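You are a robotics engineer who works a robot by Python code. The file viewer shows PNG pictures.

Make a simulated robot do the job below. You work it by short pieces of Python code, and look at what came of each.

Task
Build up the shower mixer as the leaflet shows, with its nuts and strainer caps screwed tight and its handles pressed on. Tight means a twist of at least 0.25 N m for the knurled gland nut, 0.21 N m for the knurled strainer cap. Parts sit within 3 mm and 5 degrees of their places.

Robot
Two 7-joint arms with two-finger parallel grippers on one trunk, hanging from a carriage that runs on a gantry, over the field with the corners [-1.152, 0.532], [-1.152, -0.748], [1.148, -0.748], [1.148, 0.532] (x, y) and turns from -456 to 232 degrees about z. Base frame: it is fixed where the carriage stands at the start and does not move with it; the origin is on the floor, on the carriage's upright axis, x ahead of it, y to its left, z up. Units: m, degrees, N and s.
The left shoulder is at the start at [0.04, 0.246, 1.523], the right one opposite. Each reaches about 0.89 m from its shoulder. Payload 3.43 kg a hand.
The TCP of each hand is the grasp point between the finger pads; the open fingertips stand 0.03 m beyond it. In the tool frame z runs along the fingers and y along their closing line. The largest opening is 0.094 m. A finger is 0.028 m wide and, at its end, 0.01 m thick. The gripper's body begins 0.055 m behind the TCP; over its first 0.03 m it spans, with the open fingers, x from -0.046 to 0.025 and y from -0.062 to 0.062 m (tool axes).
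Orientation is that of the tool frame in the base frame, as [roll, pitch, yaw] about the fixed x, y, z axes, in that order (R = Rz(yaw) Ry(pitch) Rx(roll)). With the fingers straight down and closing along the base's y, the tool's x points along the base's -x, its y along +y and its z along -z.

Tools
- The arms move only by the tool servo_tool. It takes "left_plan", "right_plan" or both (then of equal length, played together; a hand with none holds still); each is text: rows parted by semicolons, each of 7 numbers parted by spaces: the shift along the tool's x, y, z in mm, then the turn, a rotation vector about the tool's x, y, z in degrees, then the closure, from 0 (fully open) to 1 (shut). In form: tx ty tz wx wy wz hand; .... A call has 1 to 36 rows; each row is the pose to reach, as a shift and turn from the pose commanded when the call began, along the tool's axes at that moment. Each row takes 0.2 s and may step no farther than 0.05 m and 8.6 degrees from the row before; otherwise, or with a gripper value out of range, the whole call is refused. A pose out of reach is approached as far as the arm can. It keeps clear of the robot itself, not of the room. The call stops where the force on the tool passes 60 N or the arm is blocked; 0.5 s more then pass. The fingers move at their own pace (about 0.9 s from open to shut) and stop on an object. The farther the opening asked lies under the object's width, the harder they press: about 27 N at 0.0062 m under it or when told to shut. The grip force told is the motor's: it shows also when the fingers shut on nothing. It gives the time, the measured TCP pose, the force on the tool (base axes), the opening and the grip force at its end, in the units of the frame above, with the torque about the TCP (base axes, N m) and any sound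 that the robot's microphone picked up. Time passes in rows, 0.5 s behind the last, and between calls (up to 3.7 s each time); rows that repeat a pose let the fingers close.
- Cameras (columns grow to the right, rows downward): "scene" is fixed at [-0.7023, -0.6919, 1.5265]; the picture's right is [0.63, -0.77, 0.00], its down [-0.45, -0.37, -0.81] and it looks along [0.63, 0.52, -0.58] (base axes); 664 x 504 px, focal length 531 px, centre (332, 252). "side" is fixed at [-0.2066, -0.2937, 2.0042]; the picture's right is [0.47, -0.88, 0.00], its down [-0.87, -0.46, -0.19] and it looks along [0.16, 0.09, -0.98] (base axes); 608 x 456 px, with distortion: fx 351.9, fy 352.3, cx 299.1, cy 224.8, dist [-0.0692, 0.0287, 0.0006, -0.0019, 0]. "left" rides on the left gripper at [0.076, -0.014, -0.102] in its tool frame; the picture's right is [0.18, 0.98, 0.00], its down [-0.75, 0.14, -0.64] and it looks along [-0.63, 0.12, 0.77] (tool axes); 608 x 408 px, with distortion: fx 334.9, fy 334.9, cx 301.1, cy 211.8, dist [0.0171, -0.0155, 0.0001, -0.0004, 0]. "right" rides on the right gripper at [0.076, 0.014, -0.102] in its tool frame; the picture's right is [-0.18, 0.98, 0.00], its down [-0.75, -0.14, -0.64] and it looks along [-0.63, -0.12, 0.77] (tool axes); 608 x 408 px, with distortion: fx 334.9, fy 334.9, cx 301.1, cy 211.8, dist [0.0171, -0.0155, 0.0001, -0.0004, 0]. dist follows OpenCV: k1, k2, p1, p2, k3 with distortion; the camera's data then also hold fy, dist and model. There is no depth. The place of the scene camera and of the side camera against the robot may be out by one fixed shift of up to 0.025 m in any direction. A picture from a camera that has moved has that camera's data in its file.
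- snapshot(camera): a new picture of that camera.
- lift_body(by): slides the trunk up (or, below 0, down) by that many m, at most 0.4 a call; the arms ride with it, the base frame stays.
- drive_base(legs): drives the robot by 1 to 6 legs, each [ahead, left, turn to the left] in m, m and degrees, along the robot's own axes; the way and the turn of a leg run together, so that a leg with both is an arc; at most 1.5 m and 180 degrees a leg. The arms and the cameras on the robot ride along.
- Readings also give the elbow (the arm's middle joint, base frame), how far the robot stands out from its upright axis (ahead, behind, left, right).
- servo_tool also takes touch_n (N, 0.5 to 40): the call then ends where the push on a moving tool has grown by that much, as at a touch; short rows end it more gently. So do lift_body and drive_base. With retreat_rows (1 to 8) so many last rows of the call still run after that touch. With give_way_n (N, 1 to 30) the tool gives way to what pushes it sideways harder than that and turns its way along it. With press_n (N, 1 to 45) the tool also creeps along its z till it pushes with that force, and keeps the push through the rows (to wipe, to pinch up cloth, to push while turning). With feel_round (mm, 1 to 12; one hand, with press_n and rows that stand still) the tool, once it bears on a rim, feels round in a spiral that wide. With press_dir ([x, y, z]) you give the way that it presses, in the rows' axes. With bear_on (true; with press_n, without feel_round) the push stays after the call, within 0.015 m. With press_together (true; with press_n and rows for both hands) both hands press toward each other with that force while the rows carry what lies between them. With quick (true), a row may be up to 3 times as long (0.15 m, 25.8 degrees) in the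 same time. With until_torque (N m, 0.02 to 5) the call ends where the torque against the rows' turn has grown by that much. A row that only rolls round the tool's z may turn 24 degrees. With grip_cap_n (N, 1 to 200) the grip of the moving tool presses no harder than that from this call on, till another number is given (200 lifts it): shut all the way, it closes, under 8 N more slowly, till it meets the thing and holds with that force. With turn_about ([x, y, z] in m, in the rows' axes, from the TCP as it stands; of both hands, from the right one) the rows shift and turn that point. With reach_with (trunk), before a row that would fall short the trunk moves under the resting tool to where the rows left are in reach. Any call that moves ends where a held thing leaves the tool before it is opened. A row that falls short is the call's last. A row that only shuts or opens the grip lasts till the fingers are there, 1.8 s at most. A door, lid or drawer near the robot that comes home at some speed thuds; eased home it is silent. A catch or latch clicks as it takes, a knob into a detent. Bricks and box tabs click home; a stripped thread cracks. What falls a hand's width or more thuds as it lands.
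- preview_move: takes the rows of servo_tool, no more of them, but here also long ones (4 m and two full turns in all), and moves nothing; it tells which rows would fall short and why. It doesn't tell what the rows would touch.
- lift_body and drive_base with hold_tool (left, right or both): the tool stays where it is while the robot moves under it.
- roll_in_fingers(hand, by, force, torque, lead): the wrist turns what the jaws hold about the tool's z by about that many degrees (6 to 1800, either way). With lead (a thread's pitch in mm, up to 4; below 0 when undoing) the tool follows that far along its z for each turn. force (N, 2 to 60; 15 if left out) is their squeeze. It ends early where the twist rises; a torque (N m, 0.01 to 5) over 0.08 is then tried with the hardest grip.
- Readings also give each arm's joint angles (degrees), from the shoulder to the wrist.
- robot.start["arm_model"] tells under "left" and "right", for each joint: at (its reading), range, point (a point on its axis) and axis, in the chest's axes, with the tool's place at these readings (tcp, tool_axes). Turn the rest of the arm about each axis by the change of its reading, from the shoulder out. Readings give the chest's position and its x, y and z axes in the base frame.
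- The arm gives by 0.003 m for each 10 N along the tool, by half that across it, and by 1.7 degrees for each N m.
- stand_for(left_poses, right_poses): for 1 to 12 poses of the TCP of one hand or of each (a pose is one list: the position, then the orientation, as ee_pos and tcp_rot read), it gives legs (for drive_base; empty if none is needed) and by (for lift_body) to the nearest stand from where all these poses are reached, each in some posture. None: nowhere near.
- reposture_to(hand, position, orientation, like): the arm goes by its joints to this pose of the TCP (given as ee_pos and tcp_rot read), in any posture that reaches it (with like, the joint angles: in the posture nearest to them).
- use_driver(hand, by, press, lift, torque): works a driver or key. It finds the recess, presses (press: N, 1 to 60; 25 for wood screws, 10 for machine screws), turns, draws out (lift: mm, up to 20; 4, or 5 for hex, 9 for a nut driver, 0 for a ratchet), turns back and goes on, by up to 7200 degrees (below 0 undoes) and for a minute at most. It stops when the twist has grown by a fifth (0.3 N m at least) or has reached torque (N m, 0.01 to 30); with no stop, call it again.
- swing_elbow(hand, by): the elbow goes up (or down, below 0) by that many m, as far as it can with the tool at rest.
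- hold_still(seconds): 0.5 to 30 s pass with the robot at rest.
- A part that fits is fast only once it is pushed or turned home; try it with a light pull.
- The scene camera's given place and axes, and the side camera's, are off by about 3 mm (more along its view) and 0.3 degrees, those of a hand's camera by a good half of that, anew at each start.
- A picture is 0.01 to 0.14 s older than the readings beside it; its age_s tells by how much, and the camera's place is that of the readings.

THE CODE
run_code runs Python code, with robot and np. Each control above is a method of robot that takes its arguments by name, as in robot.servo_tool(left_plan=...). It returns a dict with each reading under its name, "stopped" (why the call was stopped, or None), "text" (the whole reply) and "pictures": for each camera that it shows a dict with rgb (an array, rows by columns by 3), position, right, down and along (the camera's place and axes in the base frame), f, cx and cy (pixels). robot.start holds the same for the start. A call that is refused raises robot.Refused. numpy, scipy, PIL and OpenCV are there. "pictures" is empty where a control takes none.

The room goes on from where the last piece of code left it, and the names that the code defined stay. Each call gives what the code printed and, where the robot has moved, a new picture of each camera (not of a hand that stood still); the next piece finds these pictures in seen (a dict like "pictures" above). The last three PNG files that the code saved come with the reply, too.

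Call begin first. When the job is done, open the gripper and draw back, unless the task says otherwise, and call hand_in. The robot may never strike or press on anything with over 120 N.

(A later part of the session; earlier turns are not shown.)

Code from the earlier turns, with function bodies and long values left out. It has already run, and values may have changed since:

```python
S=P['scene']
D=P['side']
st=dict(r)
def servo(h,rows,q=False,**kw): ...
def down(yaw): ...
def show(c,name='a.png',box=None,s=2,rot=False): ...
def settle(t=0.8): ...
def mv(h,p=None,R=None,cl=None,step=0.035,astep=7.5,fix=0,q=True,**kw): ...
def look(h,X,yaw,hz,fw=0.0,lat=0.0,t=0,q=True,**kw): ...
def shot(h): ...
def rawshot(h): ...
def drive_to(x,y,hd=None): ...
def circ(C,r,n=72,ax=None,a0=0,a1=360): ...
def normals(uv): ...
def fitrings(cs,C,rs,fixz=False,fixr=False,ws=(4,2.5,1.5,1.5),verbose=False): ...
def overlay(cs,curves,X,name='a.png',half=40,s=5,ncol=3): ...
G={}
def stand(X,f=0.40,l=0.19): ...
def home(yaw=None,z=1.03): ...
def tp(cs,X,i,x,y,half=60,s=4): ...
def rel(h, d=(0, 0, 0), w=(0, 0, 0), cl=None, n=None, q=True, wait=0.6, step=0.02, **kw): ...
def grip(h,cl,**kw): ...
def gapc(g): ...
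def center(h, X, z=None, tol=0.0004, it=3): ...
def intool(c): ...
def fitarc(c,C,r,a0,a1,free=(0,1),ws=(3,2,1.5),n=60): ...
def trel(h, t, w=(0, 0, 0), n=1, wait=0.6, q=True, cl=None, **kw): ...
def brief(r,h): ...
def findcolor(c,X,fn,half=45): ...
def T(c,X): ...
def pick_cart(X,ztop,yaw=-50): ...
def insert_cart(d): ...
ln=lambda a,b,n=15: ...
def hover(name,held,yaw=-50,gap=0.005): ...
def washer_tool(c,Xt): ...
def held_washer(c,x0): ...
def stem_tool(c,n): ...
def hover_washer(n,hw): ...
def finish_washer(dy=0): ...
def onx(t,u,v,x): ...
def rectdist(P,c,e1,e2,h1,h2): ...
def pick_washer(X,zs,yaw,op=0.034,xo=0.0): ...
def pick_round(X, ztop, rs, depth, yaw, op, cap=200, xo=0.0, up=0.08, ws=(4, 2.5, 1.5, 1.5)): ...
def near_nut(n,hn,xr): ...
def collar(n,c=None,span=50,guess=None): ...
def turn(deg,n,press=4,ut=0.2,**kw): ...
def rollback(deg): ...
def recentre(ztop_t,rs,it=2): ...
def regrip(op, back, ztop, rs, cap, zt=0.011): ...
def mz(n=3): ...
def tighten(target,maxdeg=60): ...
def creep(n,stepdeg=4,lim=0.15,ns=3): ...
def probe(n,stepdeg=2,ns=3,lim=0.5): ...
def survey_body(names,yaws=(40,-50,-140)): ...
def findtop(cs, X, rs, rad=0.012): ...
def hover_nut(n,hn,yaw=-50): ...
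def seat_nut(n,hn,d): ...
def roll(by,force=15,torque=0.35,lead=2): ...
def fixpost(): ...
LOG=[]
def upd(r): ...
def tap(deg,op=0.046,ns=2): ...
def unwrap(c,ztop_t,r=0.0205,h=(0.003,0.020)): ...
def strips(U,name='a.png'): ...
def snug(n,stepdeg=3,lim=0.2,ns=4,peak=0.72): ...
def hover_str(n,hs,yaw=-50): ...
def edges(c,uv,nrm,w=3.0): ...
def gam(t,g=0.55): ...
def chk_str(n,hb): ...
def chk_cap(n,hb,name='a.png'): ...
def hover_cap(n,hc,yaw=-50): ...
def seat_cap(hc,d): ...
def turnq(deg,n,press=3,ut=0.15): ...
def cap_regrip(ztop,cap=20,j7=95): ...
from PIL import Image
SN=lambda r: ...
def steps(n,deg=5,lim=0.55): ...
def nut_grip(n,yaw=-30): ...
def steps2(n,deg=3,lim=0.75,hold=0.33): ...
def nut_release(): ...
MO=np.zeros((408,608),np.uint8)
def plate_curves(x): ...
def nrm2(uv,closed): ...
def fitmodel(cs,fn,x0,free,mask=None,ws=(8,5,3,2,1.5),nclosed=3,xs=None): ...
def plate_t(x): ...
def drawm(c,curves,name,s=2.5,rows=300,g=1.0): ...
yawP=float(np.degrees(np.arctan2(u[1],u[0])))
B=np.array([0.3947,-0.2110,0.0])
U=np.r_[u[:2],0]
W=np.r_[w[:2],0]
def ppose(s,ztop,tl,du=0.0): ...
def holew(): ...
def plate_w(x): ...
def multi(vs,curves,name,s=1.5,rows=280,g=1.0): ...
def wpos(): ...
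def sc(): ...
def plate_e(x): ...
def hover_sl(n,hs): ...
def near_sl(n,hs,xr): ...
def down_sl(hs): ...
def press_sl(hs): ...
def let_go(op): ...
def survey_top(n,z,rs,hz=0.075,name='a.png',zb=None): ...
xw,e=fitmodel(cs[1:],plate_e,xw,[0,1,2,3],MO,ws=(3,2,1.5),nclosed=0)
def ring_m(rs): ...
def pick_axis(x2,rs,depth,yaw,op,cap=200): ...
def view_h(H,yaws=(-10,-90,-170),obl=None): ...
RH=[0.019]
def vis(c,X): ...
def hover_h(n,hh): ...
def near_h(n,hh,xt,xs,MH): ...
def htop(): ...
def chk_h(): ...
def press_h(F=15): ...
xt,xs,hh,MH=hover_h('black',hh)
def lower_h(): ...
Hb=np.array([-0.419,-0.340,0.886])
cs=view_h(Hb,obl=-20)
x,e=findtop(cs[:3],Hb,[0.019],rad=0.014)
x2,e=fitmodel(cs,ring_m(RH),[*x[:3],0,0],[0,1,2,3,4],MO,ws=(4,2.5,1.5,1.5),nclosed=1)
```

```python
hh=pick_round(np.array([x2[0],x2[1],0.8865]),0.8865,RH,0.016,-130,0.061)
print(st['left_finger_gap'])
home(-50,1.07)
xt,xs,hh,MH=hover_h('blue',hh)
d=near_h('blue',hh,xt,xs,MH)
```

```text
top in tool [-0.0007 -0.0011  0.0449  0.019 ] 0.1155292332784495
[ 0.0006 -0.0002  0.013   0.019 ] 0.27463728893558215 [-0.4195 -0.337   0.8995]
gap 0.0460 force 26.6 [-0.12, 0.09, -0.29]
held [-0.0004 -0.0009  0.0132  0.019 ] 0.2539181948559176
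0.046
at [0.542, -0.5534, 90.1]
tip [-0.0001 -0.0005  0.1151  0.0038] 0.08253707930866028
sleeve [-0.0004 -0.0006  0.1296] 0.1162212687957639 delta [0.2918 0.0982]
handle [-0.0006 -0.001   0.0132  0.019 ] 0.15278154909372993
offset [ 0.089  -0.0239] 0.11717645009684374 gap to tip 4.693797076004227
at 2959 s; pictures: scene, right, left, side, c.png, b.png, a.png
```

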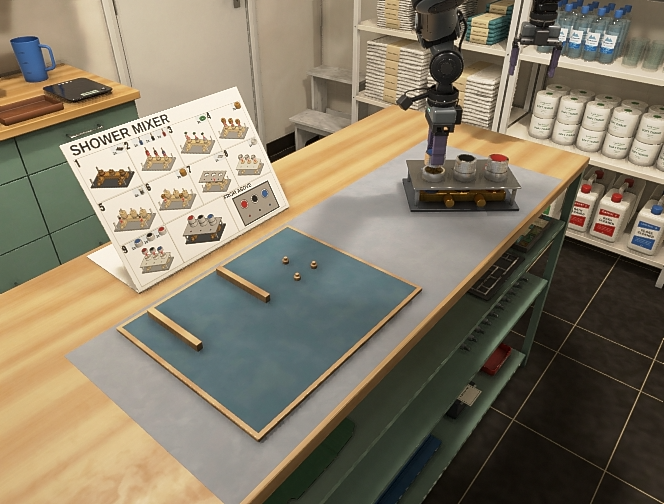

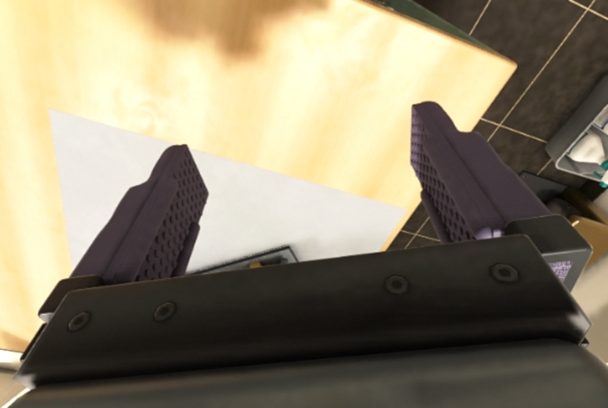

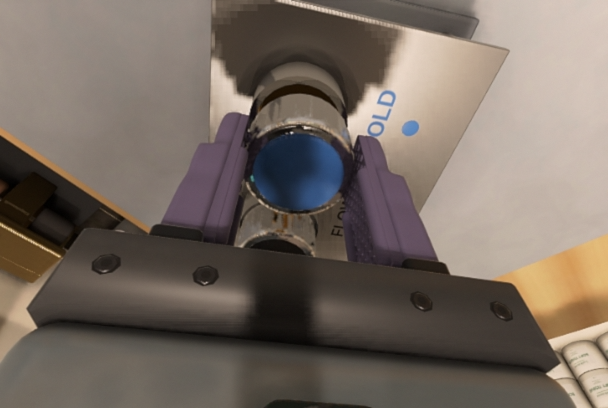

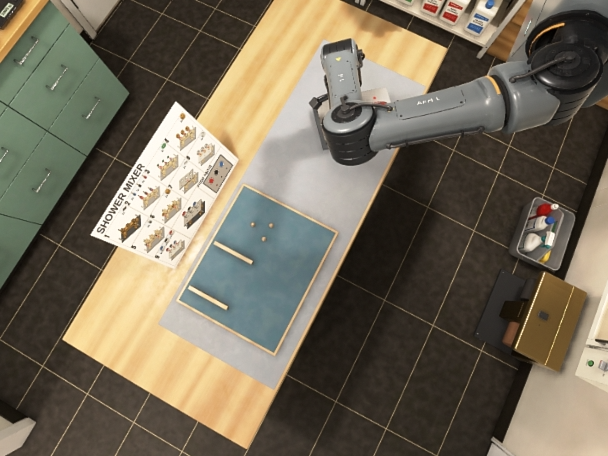

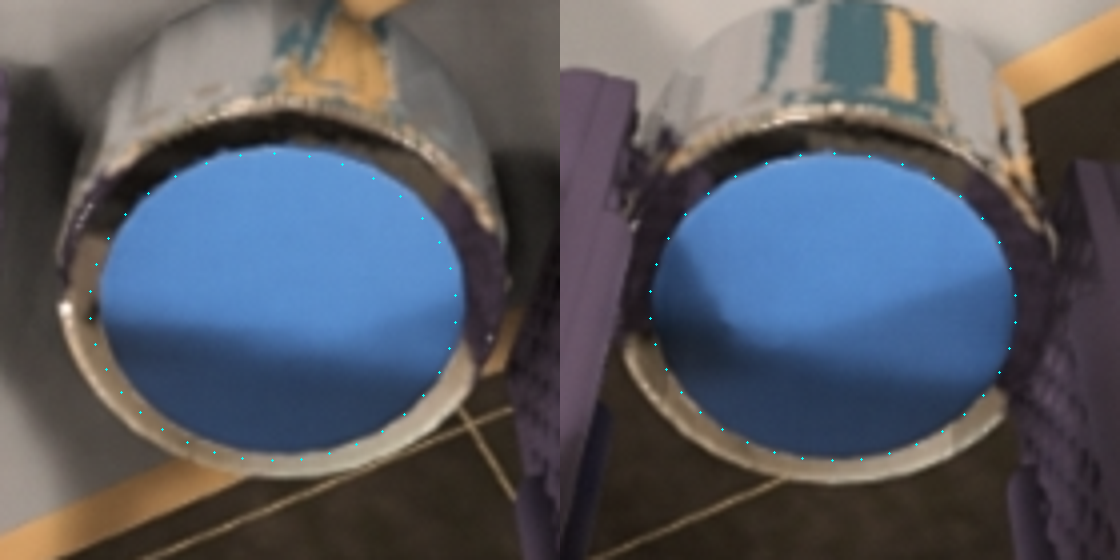

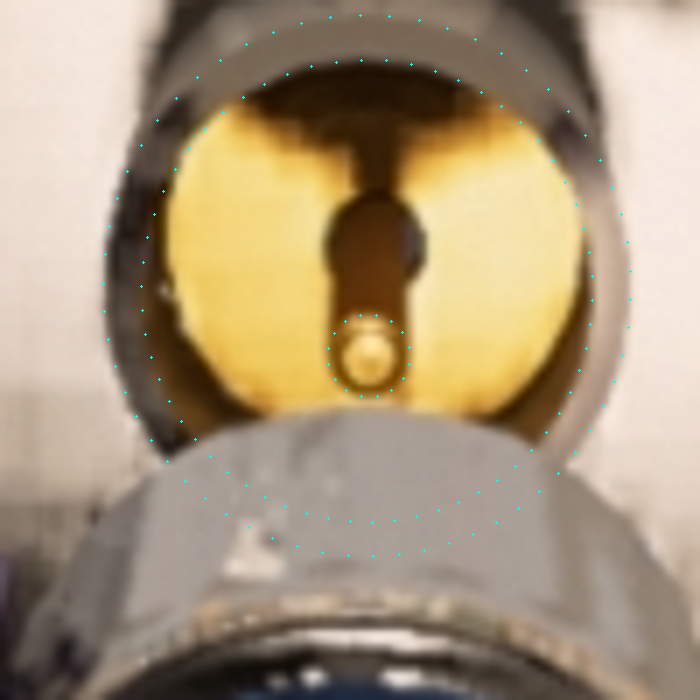

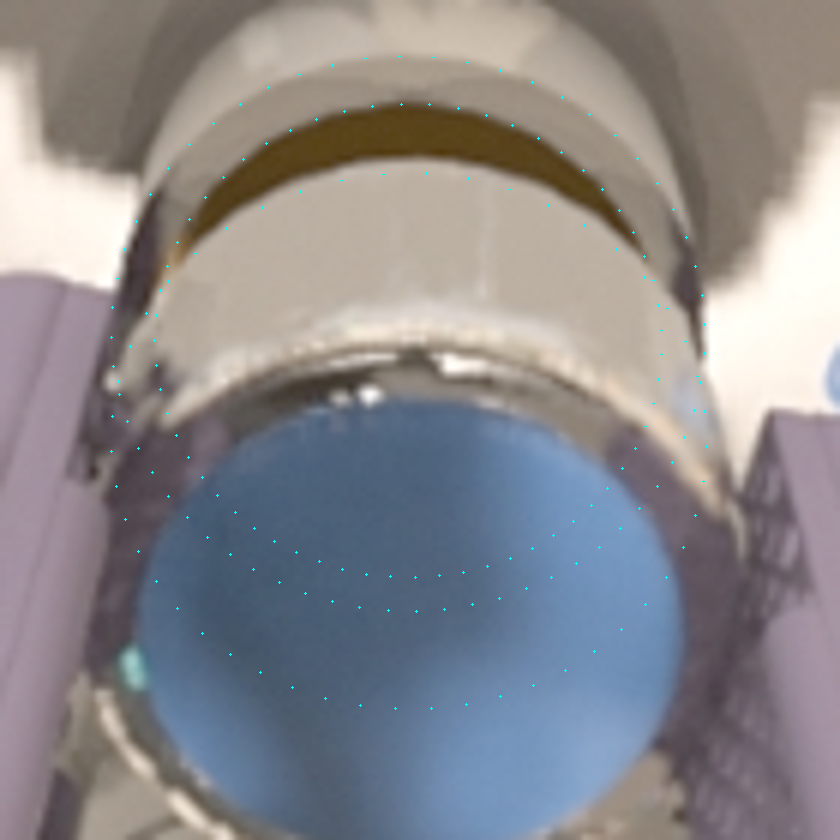

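```python
lower_h()
if htop()<0.976: press_h()
```

```text
0.99
!! heard: snap
left pos [ 0.3459 -0.1539  0.9892] rot [-180.0, 0.2, 130.6] F [0.3, -3.1, 1.6] M [-0.11, 0.05, -0.01] gap 0.0460 g 27.3 q [  70   38 -108   98  -62  -20    9]
  >> heard: snap | stops so far: 1 | stopped in row 20 (left hand): the force on the tool changed by as much as was asked; the commanded pose now lies on the row's line, as far along as the tool got
top 0.976 [1.72, -2.2, 1.44] [-0.12, 0.08, -0.02] stopped in row 20 (left hand): the force on the tool changed by as much as was asked; the commanded pose now lies on the row's line, as far along as the tool got ['heard: snap']
top 0.976 [1.47, -2.0, 3.57] [-0.16, 0.04, 0.0] []
at 2966 s; pictures: scene, left, side, a.png
```

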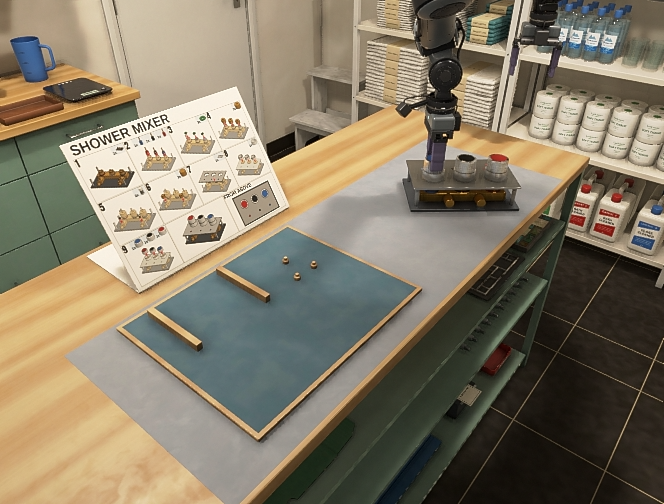

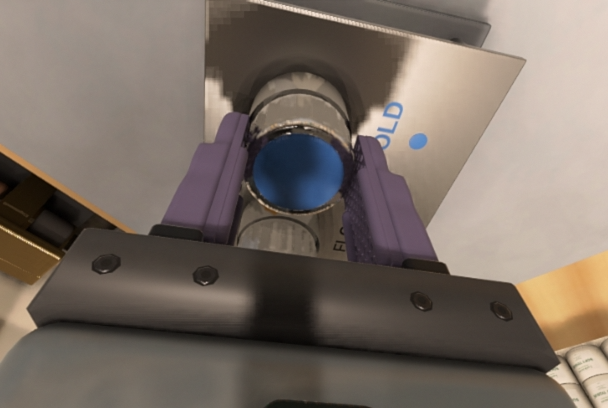

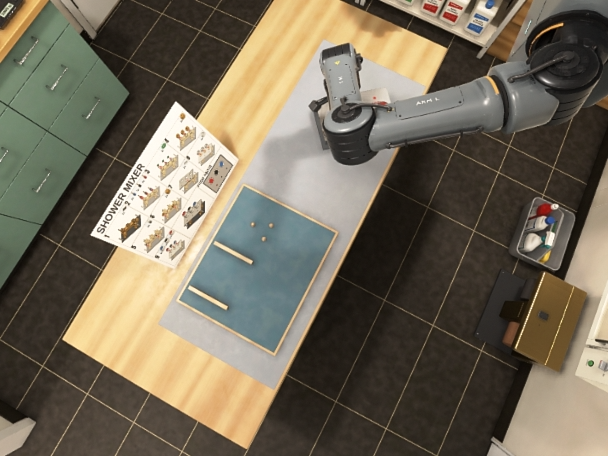

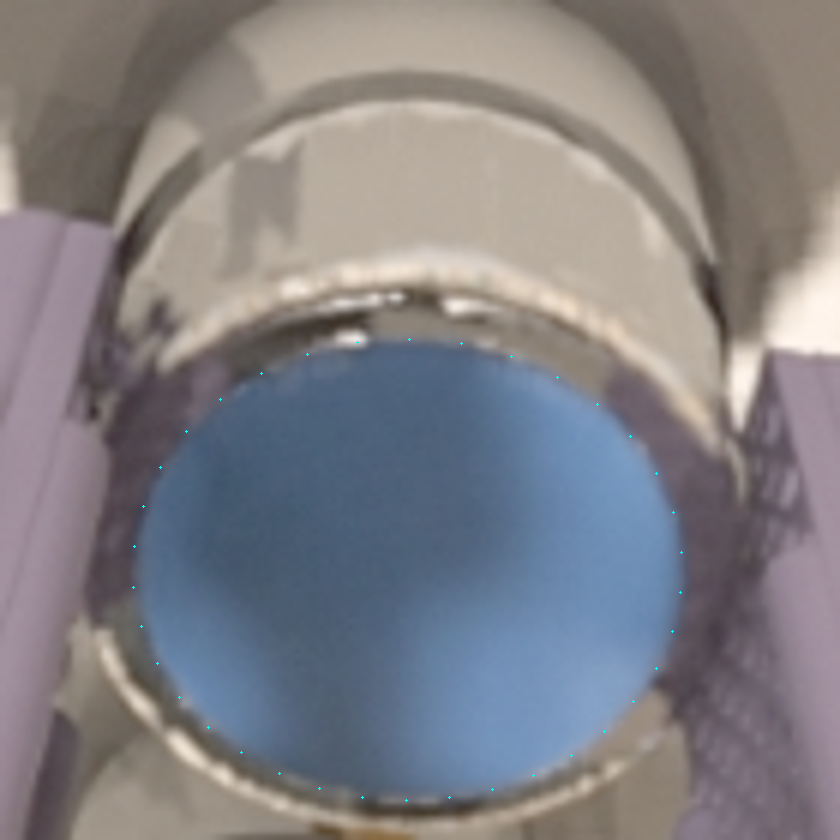

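```python
press_h(20)
let_go(0.058);grip('left',0.0)
Bc=B+[0,0,0.96]
mv('left',Bc+[0,0,0.12],down(yawP+90))
vs=[look('left',Bc,yawP+90,0.065,fw=0.19,t=30)]
mv('left',Bc+[0,0,0.13],down(yawP+90))
vs.append(look('left',Bc,yawP+90,0.14,fw=0.04));fixpost()
vs.append(look('left',Bc,yawP,0.14,fw=0.07))
vs.append(look('left',Bc,yawP-90,0.14,fw=0.04));fixpost()
mv('left',None,down(yawP))
cur=[]
for n in ('red','black','blue'):
    x,e=fitmodel(vs,ring_m(RH),[*G[n][:2],0.9735,0,0],[0,1,2],MO,ws=(3,2,1.5),nclosed=1);cur+=ring_m(RH)(x)
    print(n,'u %.4f w %.4f z %.4f'%((x[:3]-B)@U,(x[:3]-B)@W,x[2]),np.degrees(x[3:]),e)
multi(vs,cur,'a.png')
```

```text
in tool [-0.0008 -0.0008  0.0134]
pressed: top 0.976 [0.6, -6.7, 20.7] []
0.976 [0.46, -6.37, 20.16] in tool [-0.0009 -0.0008  0.0135]
eased: top 0.976 [1.78, -2.26, 2.82] []
left pos [ 0.3458 -0.1537  0.9892] rot [-179.9, 0.1, 130.7] F [1.0, -1.3, 0.5] M [-0.13, 0.03, -0.01] gap 0.0460 g 27.7 q [  70   38 -107   98  -62  -20    8]
  >> stops so far: 1 | stopped in row 10 (left hand): the force on the tool changed by as much as was asked; the commanded pose now lies on the row's line, as far along as the tool got
pull: top 0.976 [1.46, -1.75, 0.26] stopped in row 10 (left hand): the force on the tool changed by as much as was asked; the commanded pose now lies on the row's line, as far along as the tool got [] in tool [-0.0009 -0.0008  0.0136]
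back: top 0.976 [1.85, -2.71, 3.47] []
gap 0.0942 force 0.0 [0.02, 0.57, -0.15]
red u 0.0747 w -0.0002 z 0.9749 [0. 0.] 0.24081575301976357
black u -0.0008 w 0.0003 z 0.9750 [0. 0.] 0.24078214397565315
blue u -0.0748 w 0.0005 z 0.9757 [0. 0.] 0.15723637415239827
at 3006 s; pictures: scene, left, side, a.png
```

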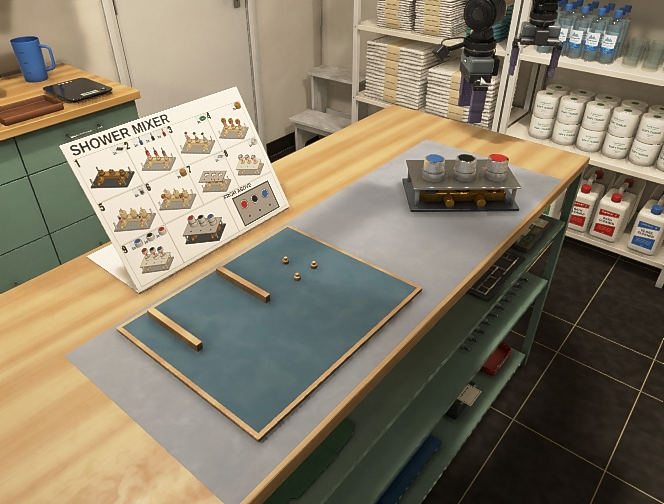

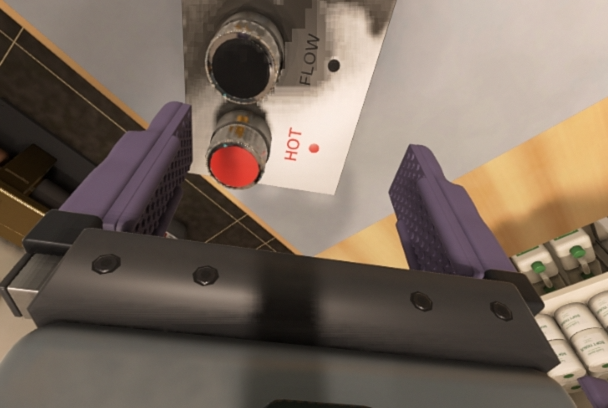

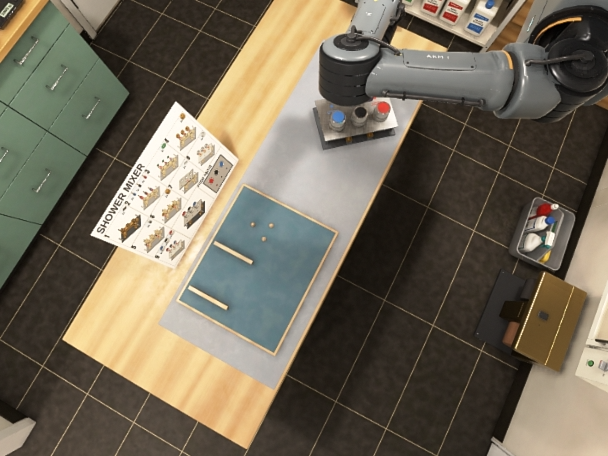

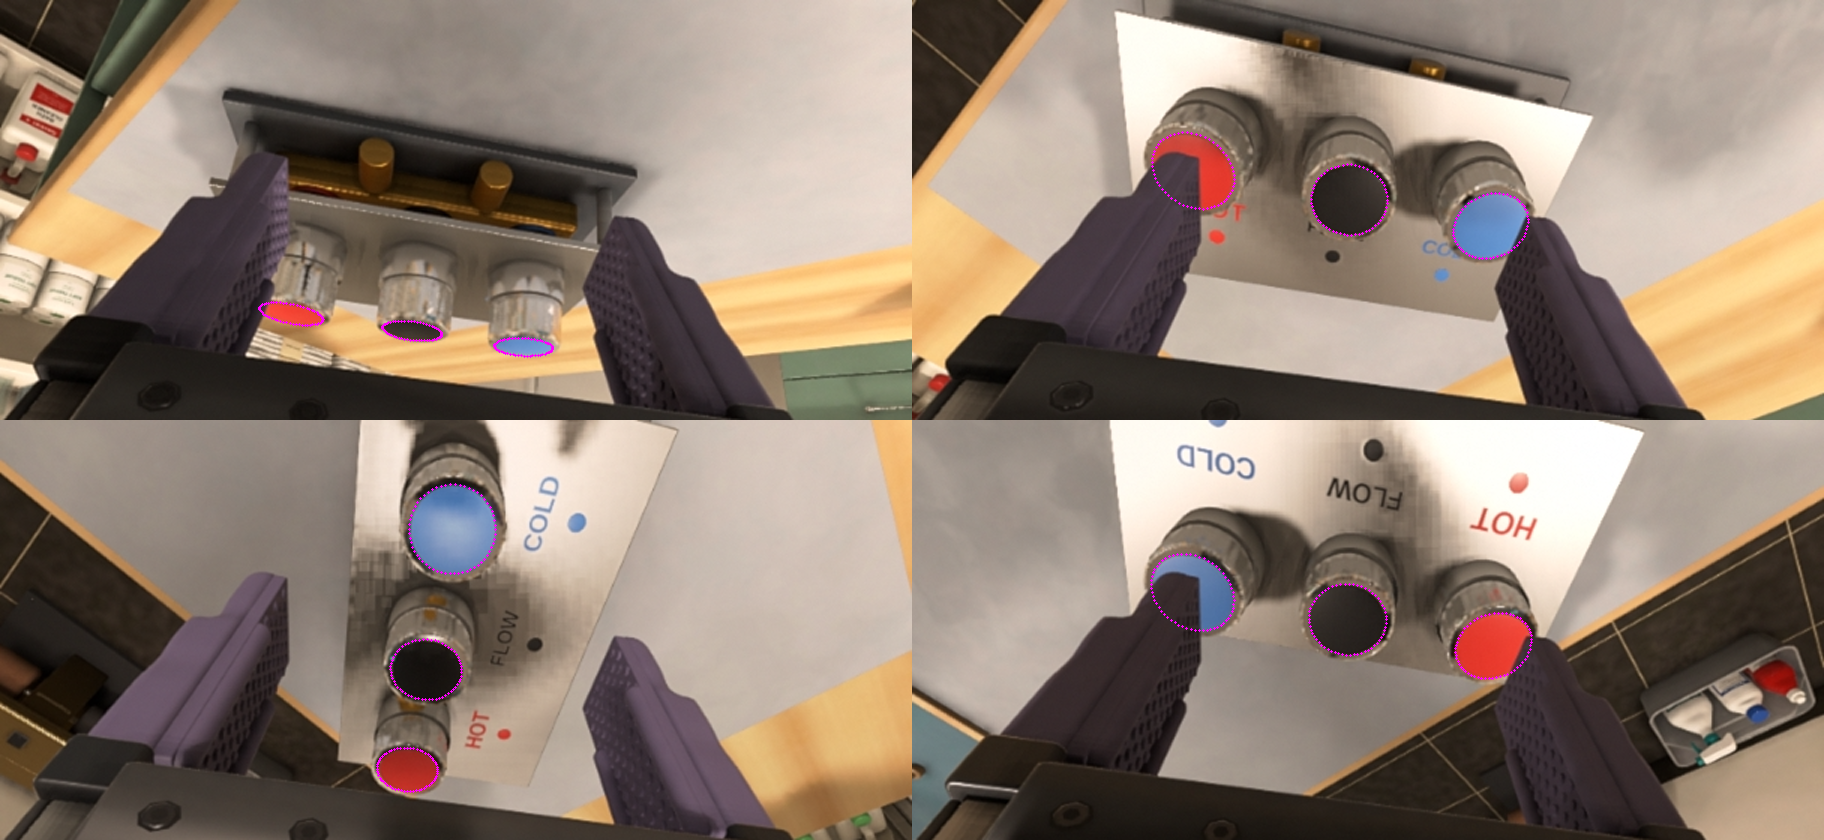

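```python
xw2,e=fitmodel(vs[1:],plate_e,xw,list(range(6)),MO,ws=(3,2,1.5),nclosed=0);print(xw2,np.degrees(xw2[3:]),e)
show(vs[0],'a.png',box=(130,40,450,260),s=4.5,rot=True)
home(-50,1.10)
stand(np.array([-0.10,-0.20,0]));fixpost()
mv('left',[-0.10,-0.20,1.10],down(0));mv('left',[-0.10,-0.20,1.10],down(90))
c=look('left',np.array([-0.10,-0.12,1.07]),90,0.0,fw=0.0,t=45)
show(c,'b.png',box=(0,0,608,280),s=3,rot=True);brief(st,'left')
```

```text
[-0.0014  0.0003  0.9223 -0.0098 -0.0032  0.0117] [-0.5594 -0.1849  0.6697] 0.23176419957653488
at [0.0956, -0.6033, 90.3]
left pos [-0.0975 -0.1178  1.0696] rot [-179.9, 44.8, -89.8] F [0.2, -0.6, -0.5] M [0.04, -0.01, -0.03] gap 0.0942 g 0.1 q [  74   45 -121  112  -11  -60  121]
  >> stops so far: 1
at 3022 s; pictures: scene, right, left, side, a.png, b.png
```

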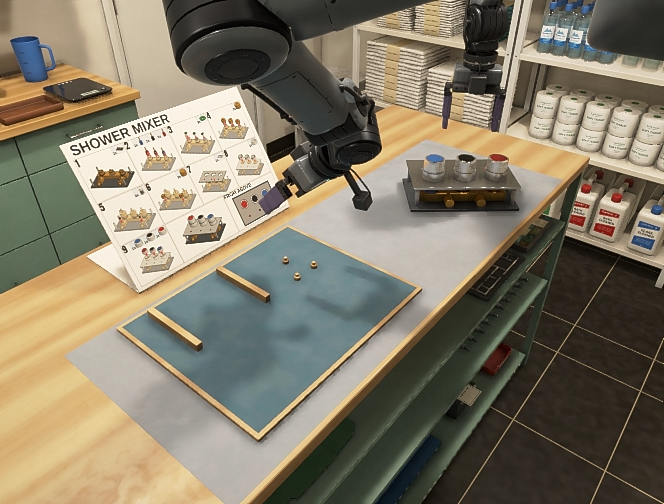

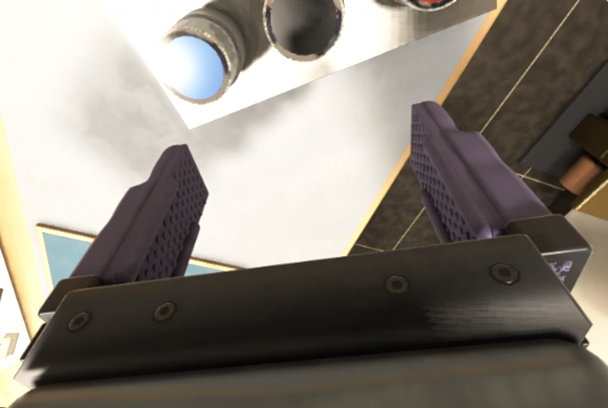

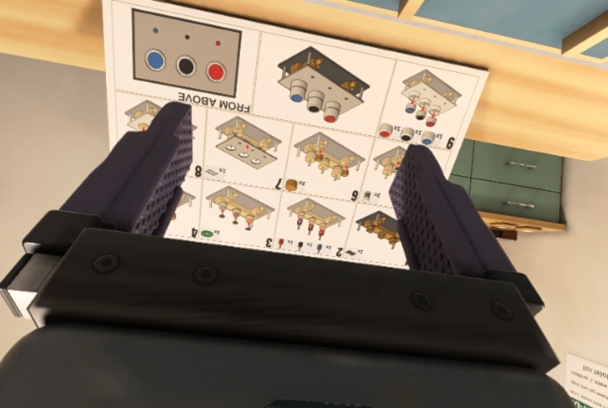

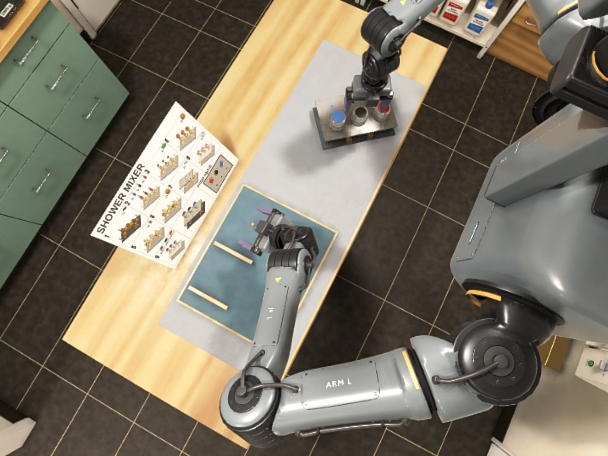

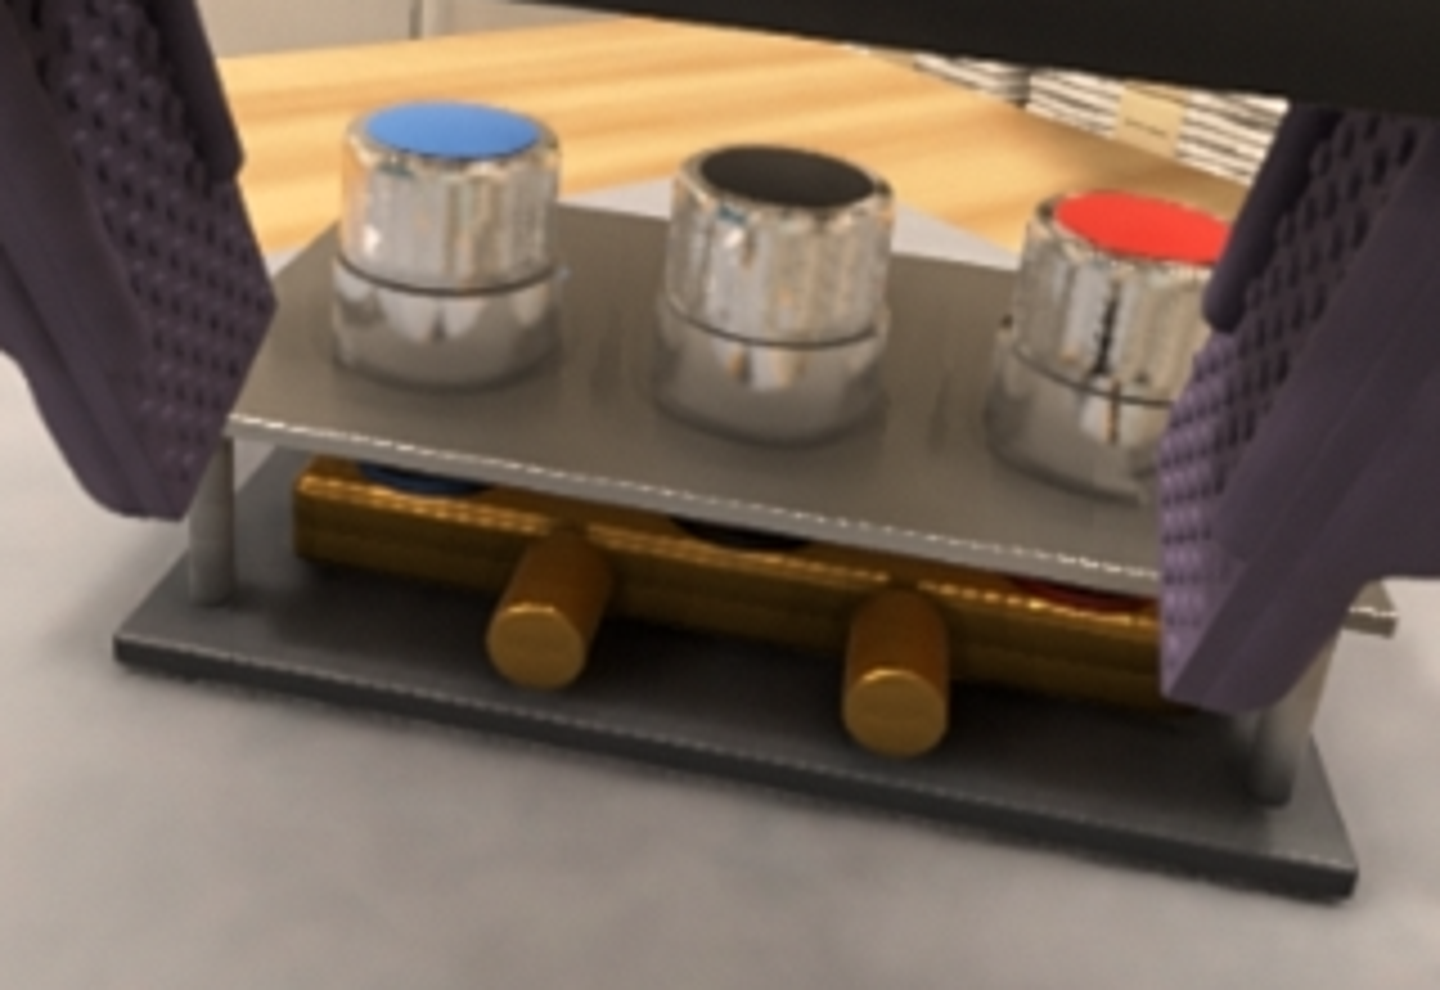

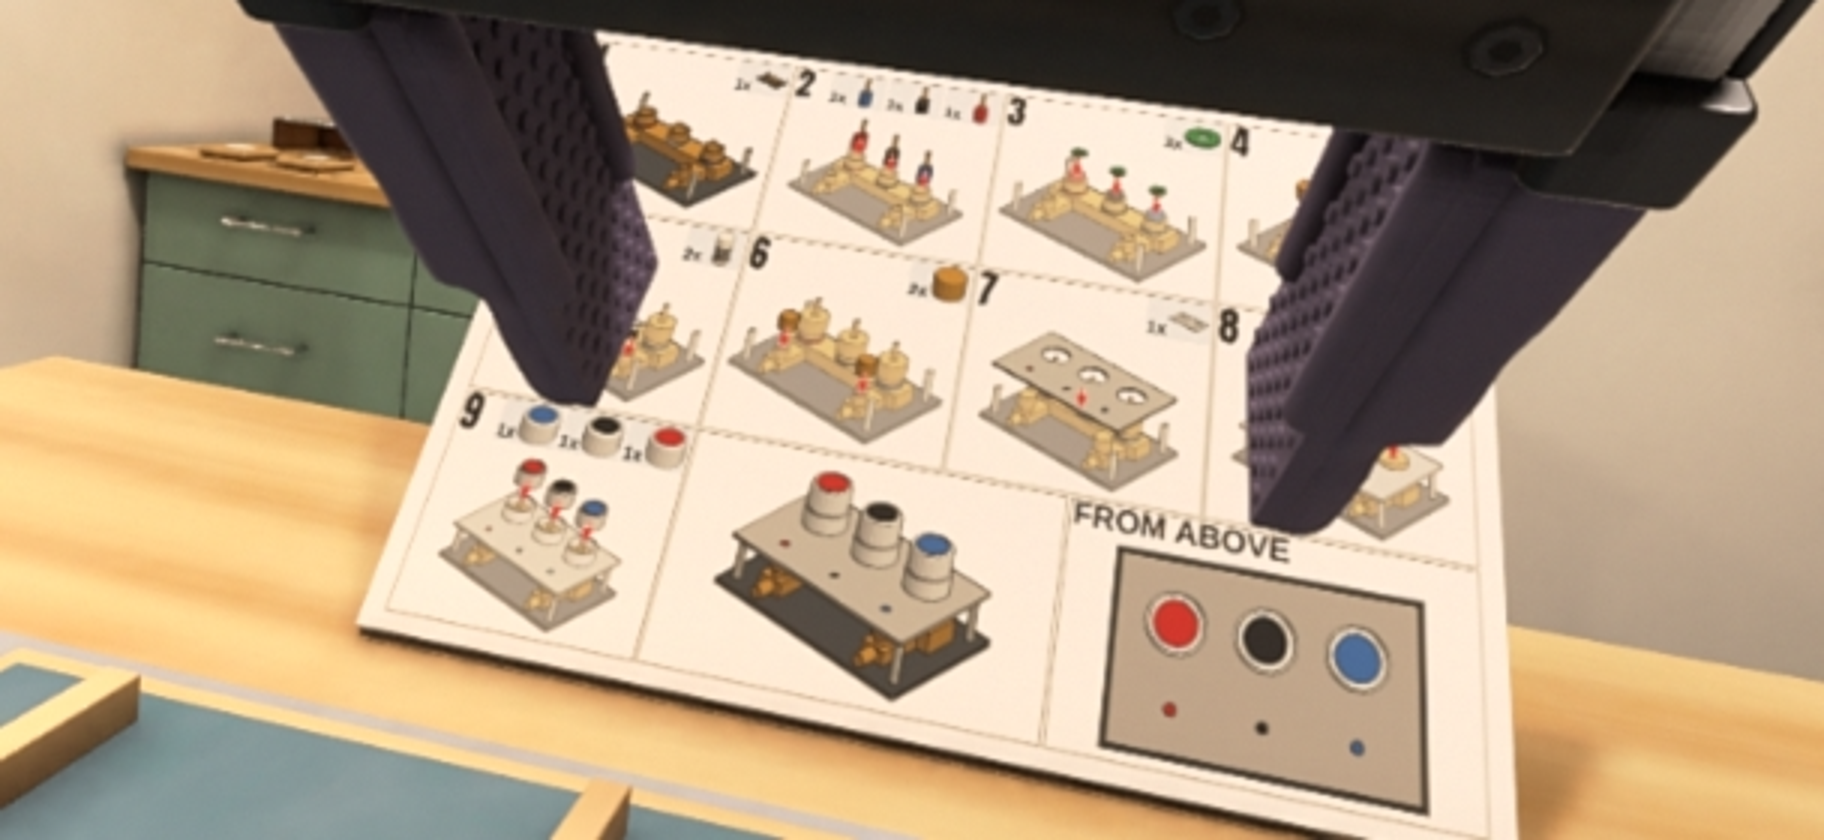

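```python
mv('left',[-0.10,-0.20,1.12],down(90));mv('left',None,down(10));mv('left',None,down(-50));fixpost()
r=robot.lift_body(by=0.10);upd(r);print(r.get('stopped'))
drive_to(0.02,-0.72)
settle(3.0)
brief(st,'left');brief(st,'right')
a=robot.snapshot(camera='scene')['pictures']['scene']['rgb'];b_=robot.snapshot(camera='side')['pictures']['side']['rgb']
Image.fromarray(np.hstack([S['rgb'],a])).save('a.png');Image.fromarray(np.hstack([D['rgb'],b_])).save('b.png')
for l in LOG: print(l)
```

```text
None
at [0.0186, -0.7229, 90.4]
left pos [-0.1774 -0.3206  1.2181] rot [-179.9, 0.0, 130.2] F [-0.1, -0.4, 0.4] M [0.0, -0.01, -0.01] gap 0.0942 g 0.0 q [  94   38 -119  113  -64   -7   23]
  >> stops so far: 1
right pos [ 0.2838 -0.34    1.1945] rot [-179.9, -0.1, 29.5] F [-0.7, 0.0, 0.5] M [-0.04, 0.0, 0.05] gap 0.0941 g 0.1 q [  90   52 -119  116  -63  -13   32]
  >> stops so far: 1
(1647.3, 'the left tool went since the first touch: [0.0002, 0.0006, -0.0049]')
(1967.7, 'the left tool went since the first touch: [0.0001, -0.0009, -0.0047]')
(2794.0, 'heard: snap')
(2879.9, 'heard: snap')
(2963.3, 'heard: snap')
at 3037 s; pictures: scene, right, left, side, a.png, b.png
```

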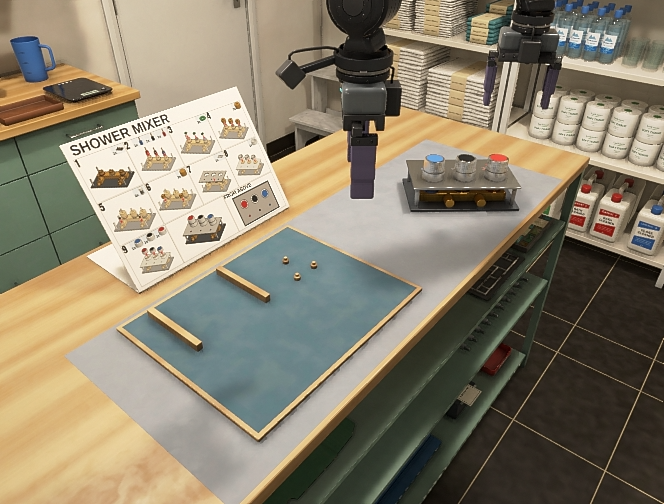

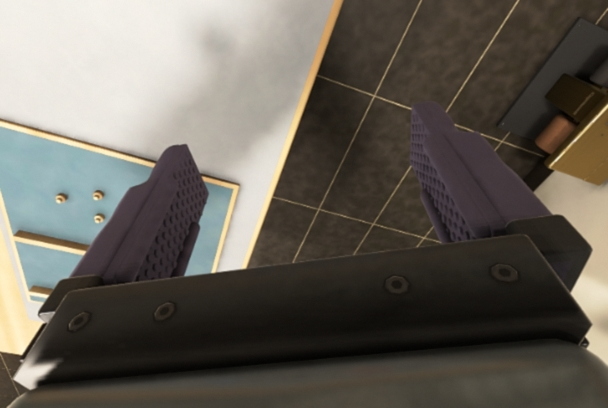

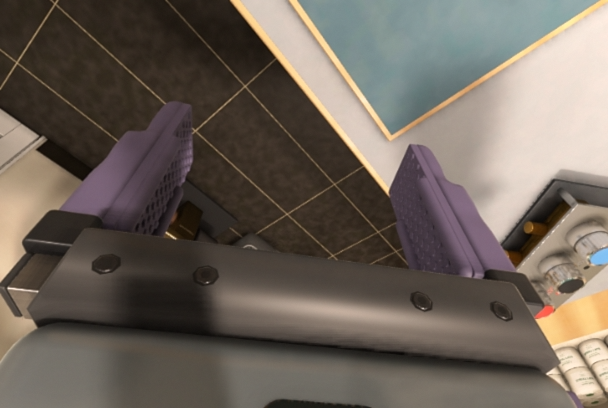

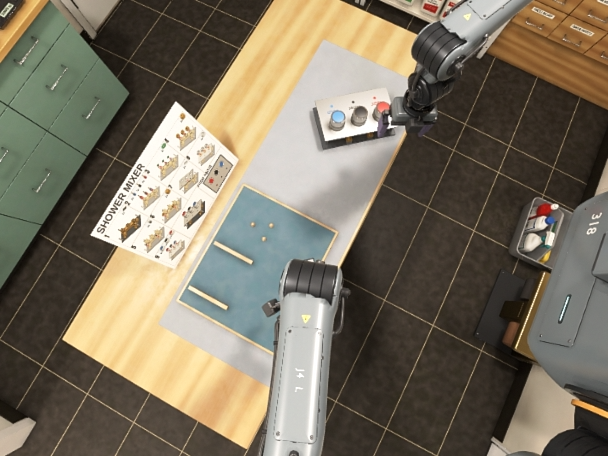

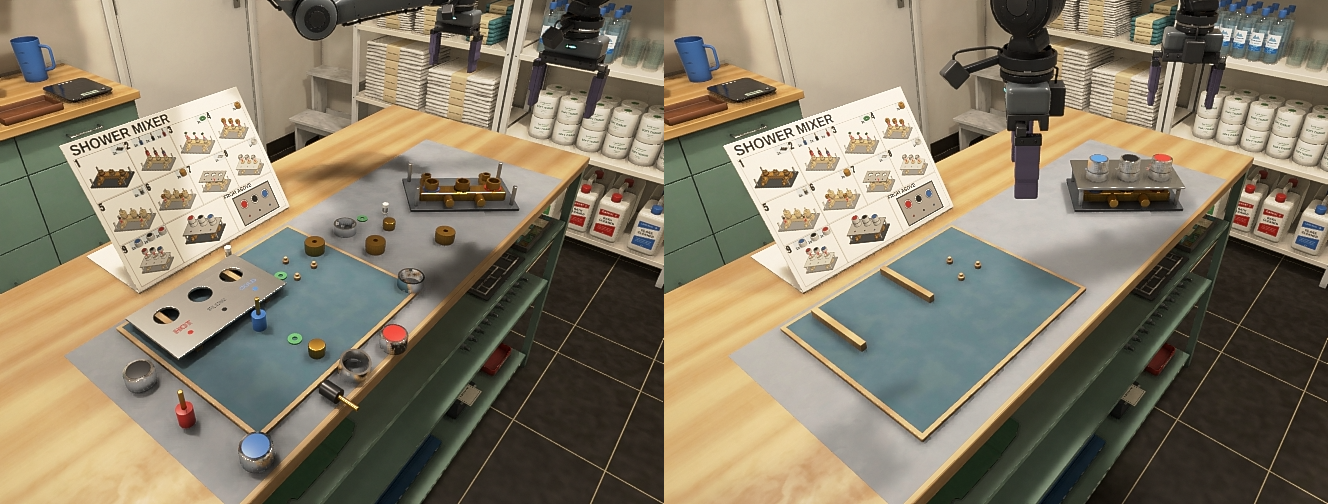

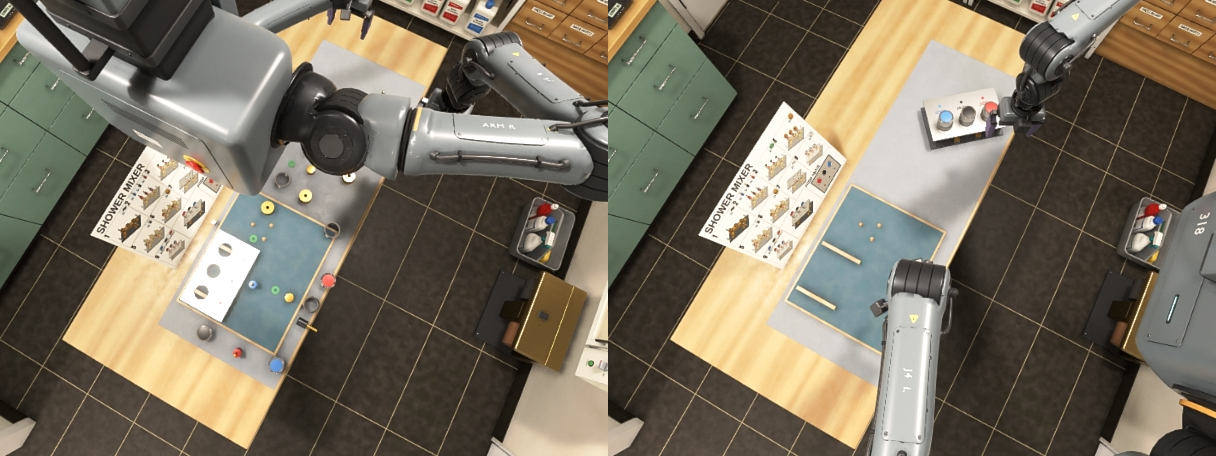

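Request:
hand_in()

```text
Handed in.
```

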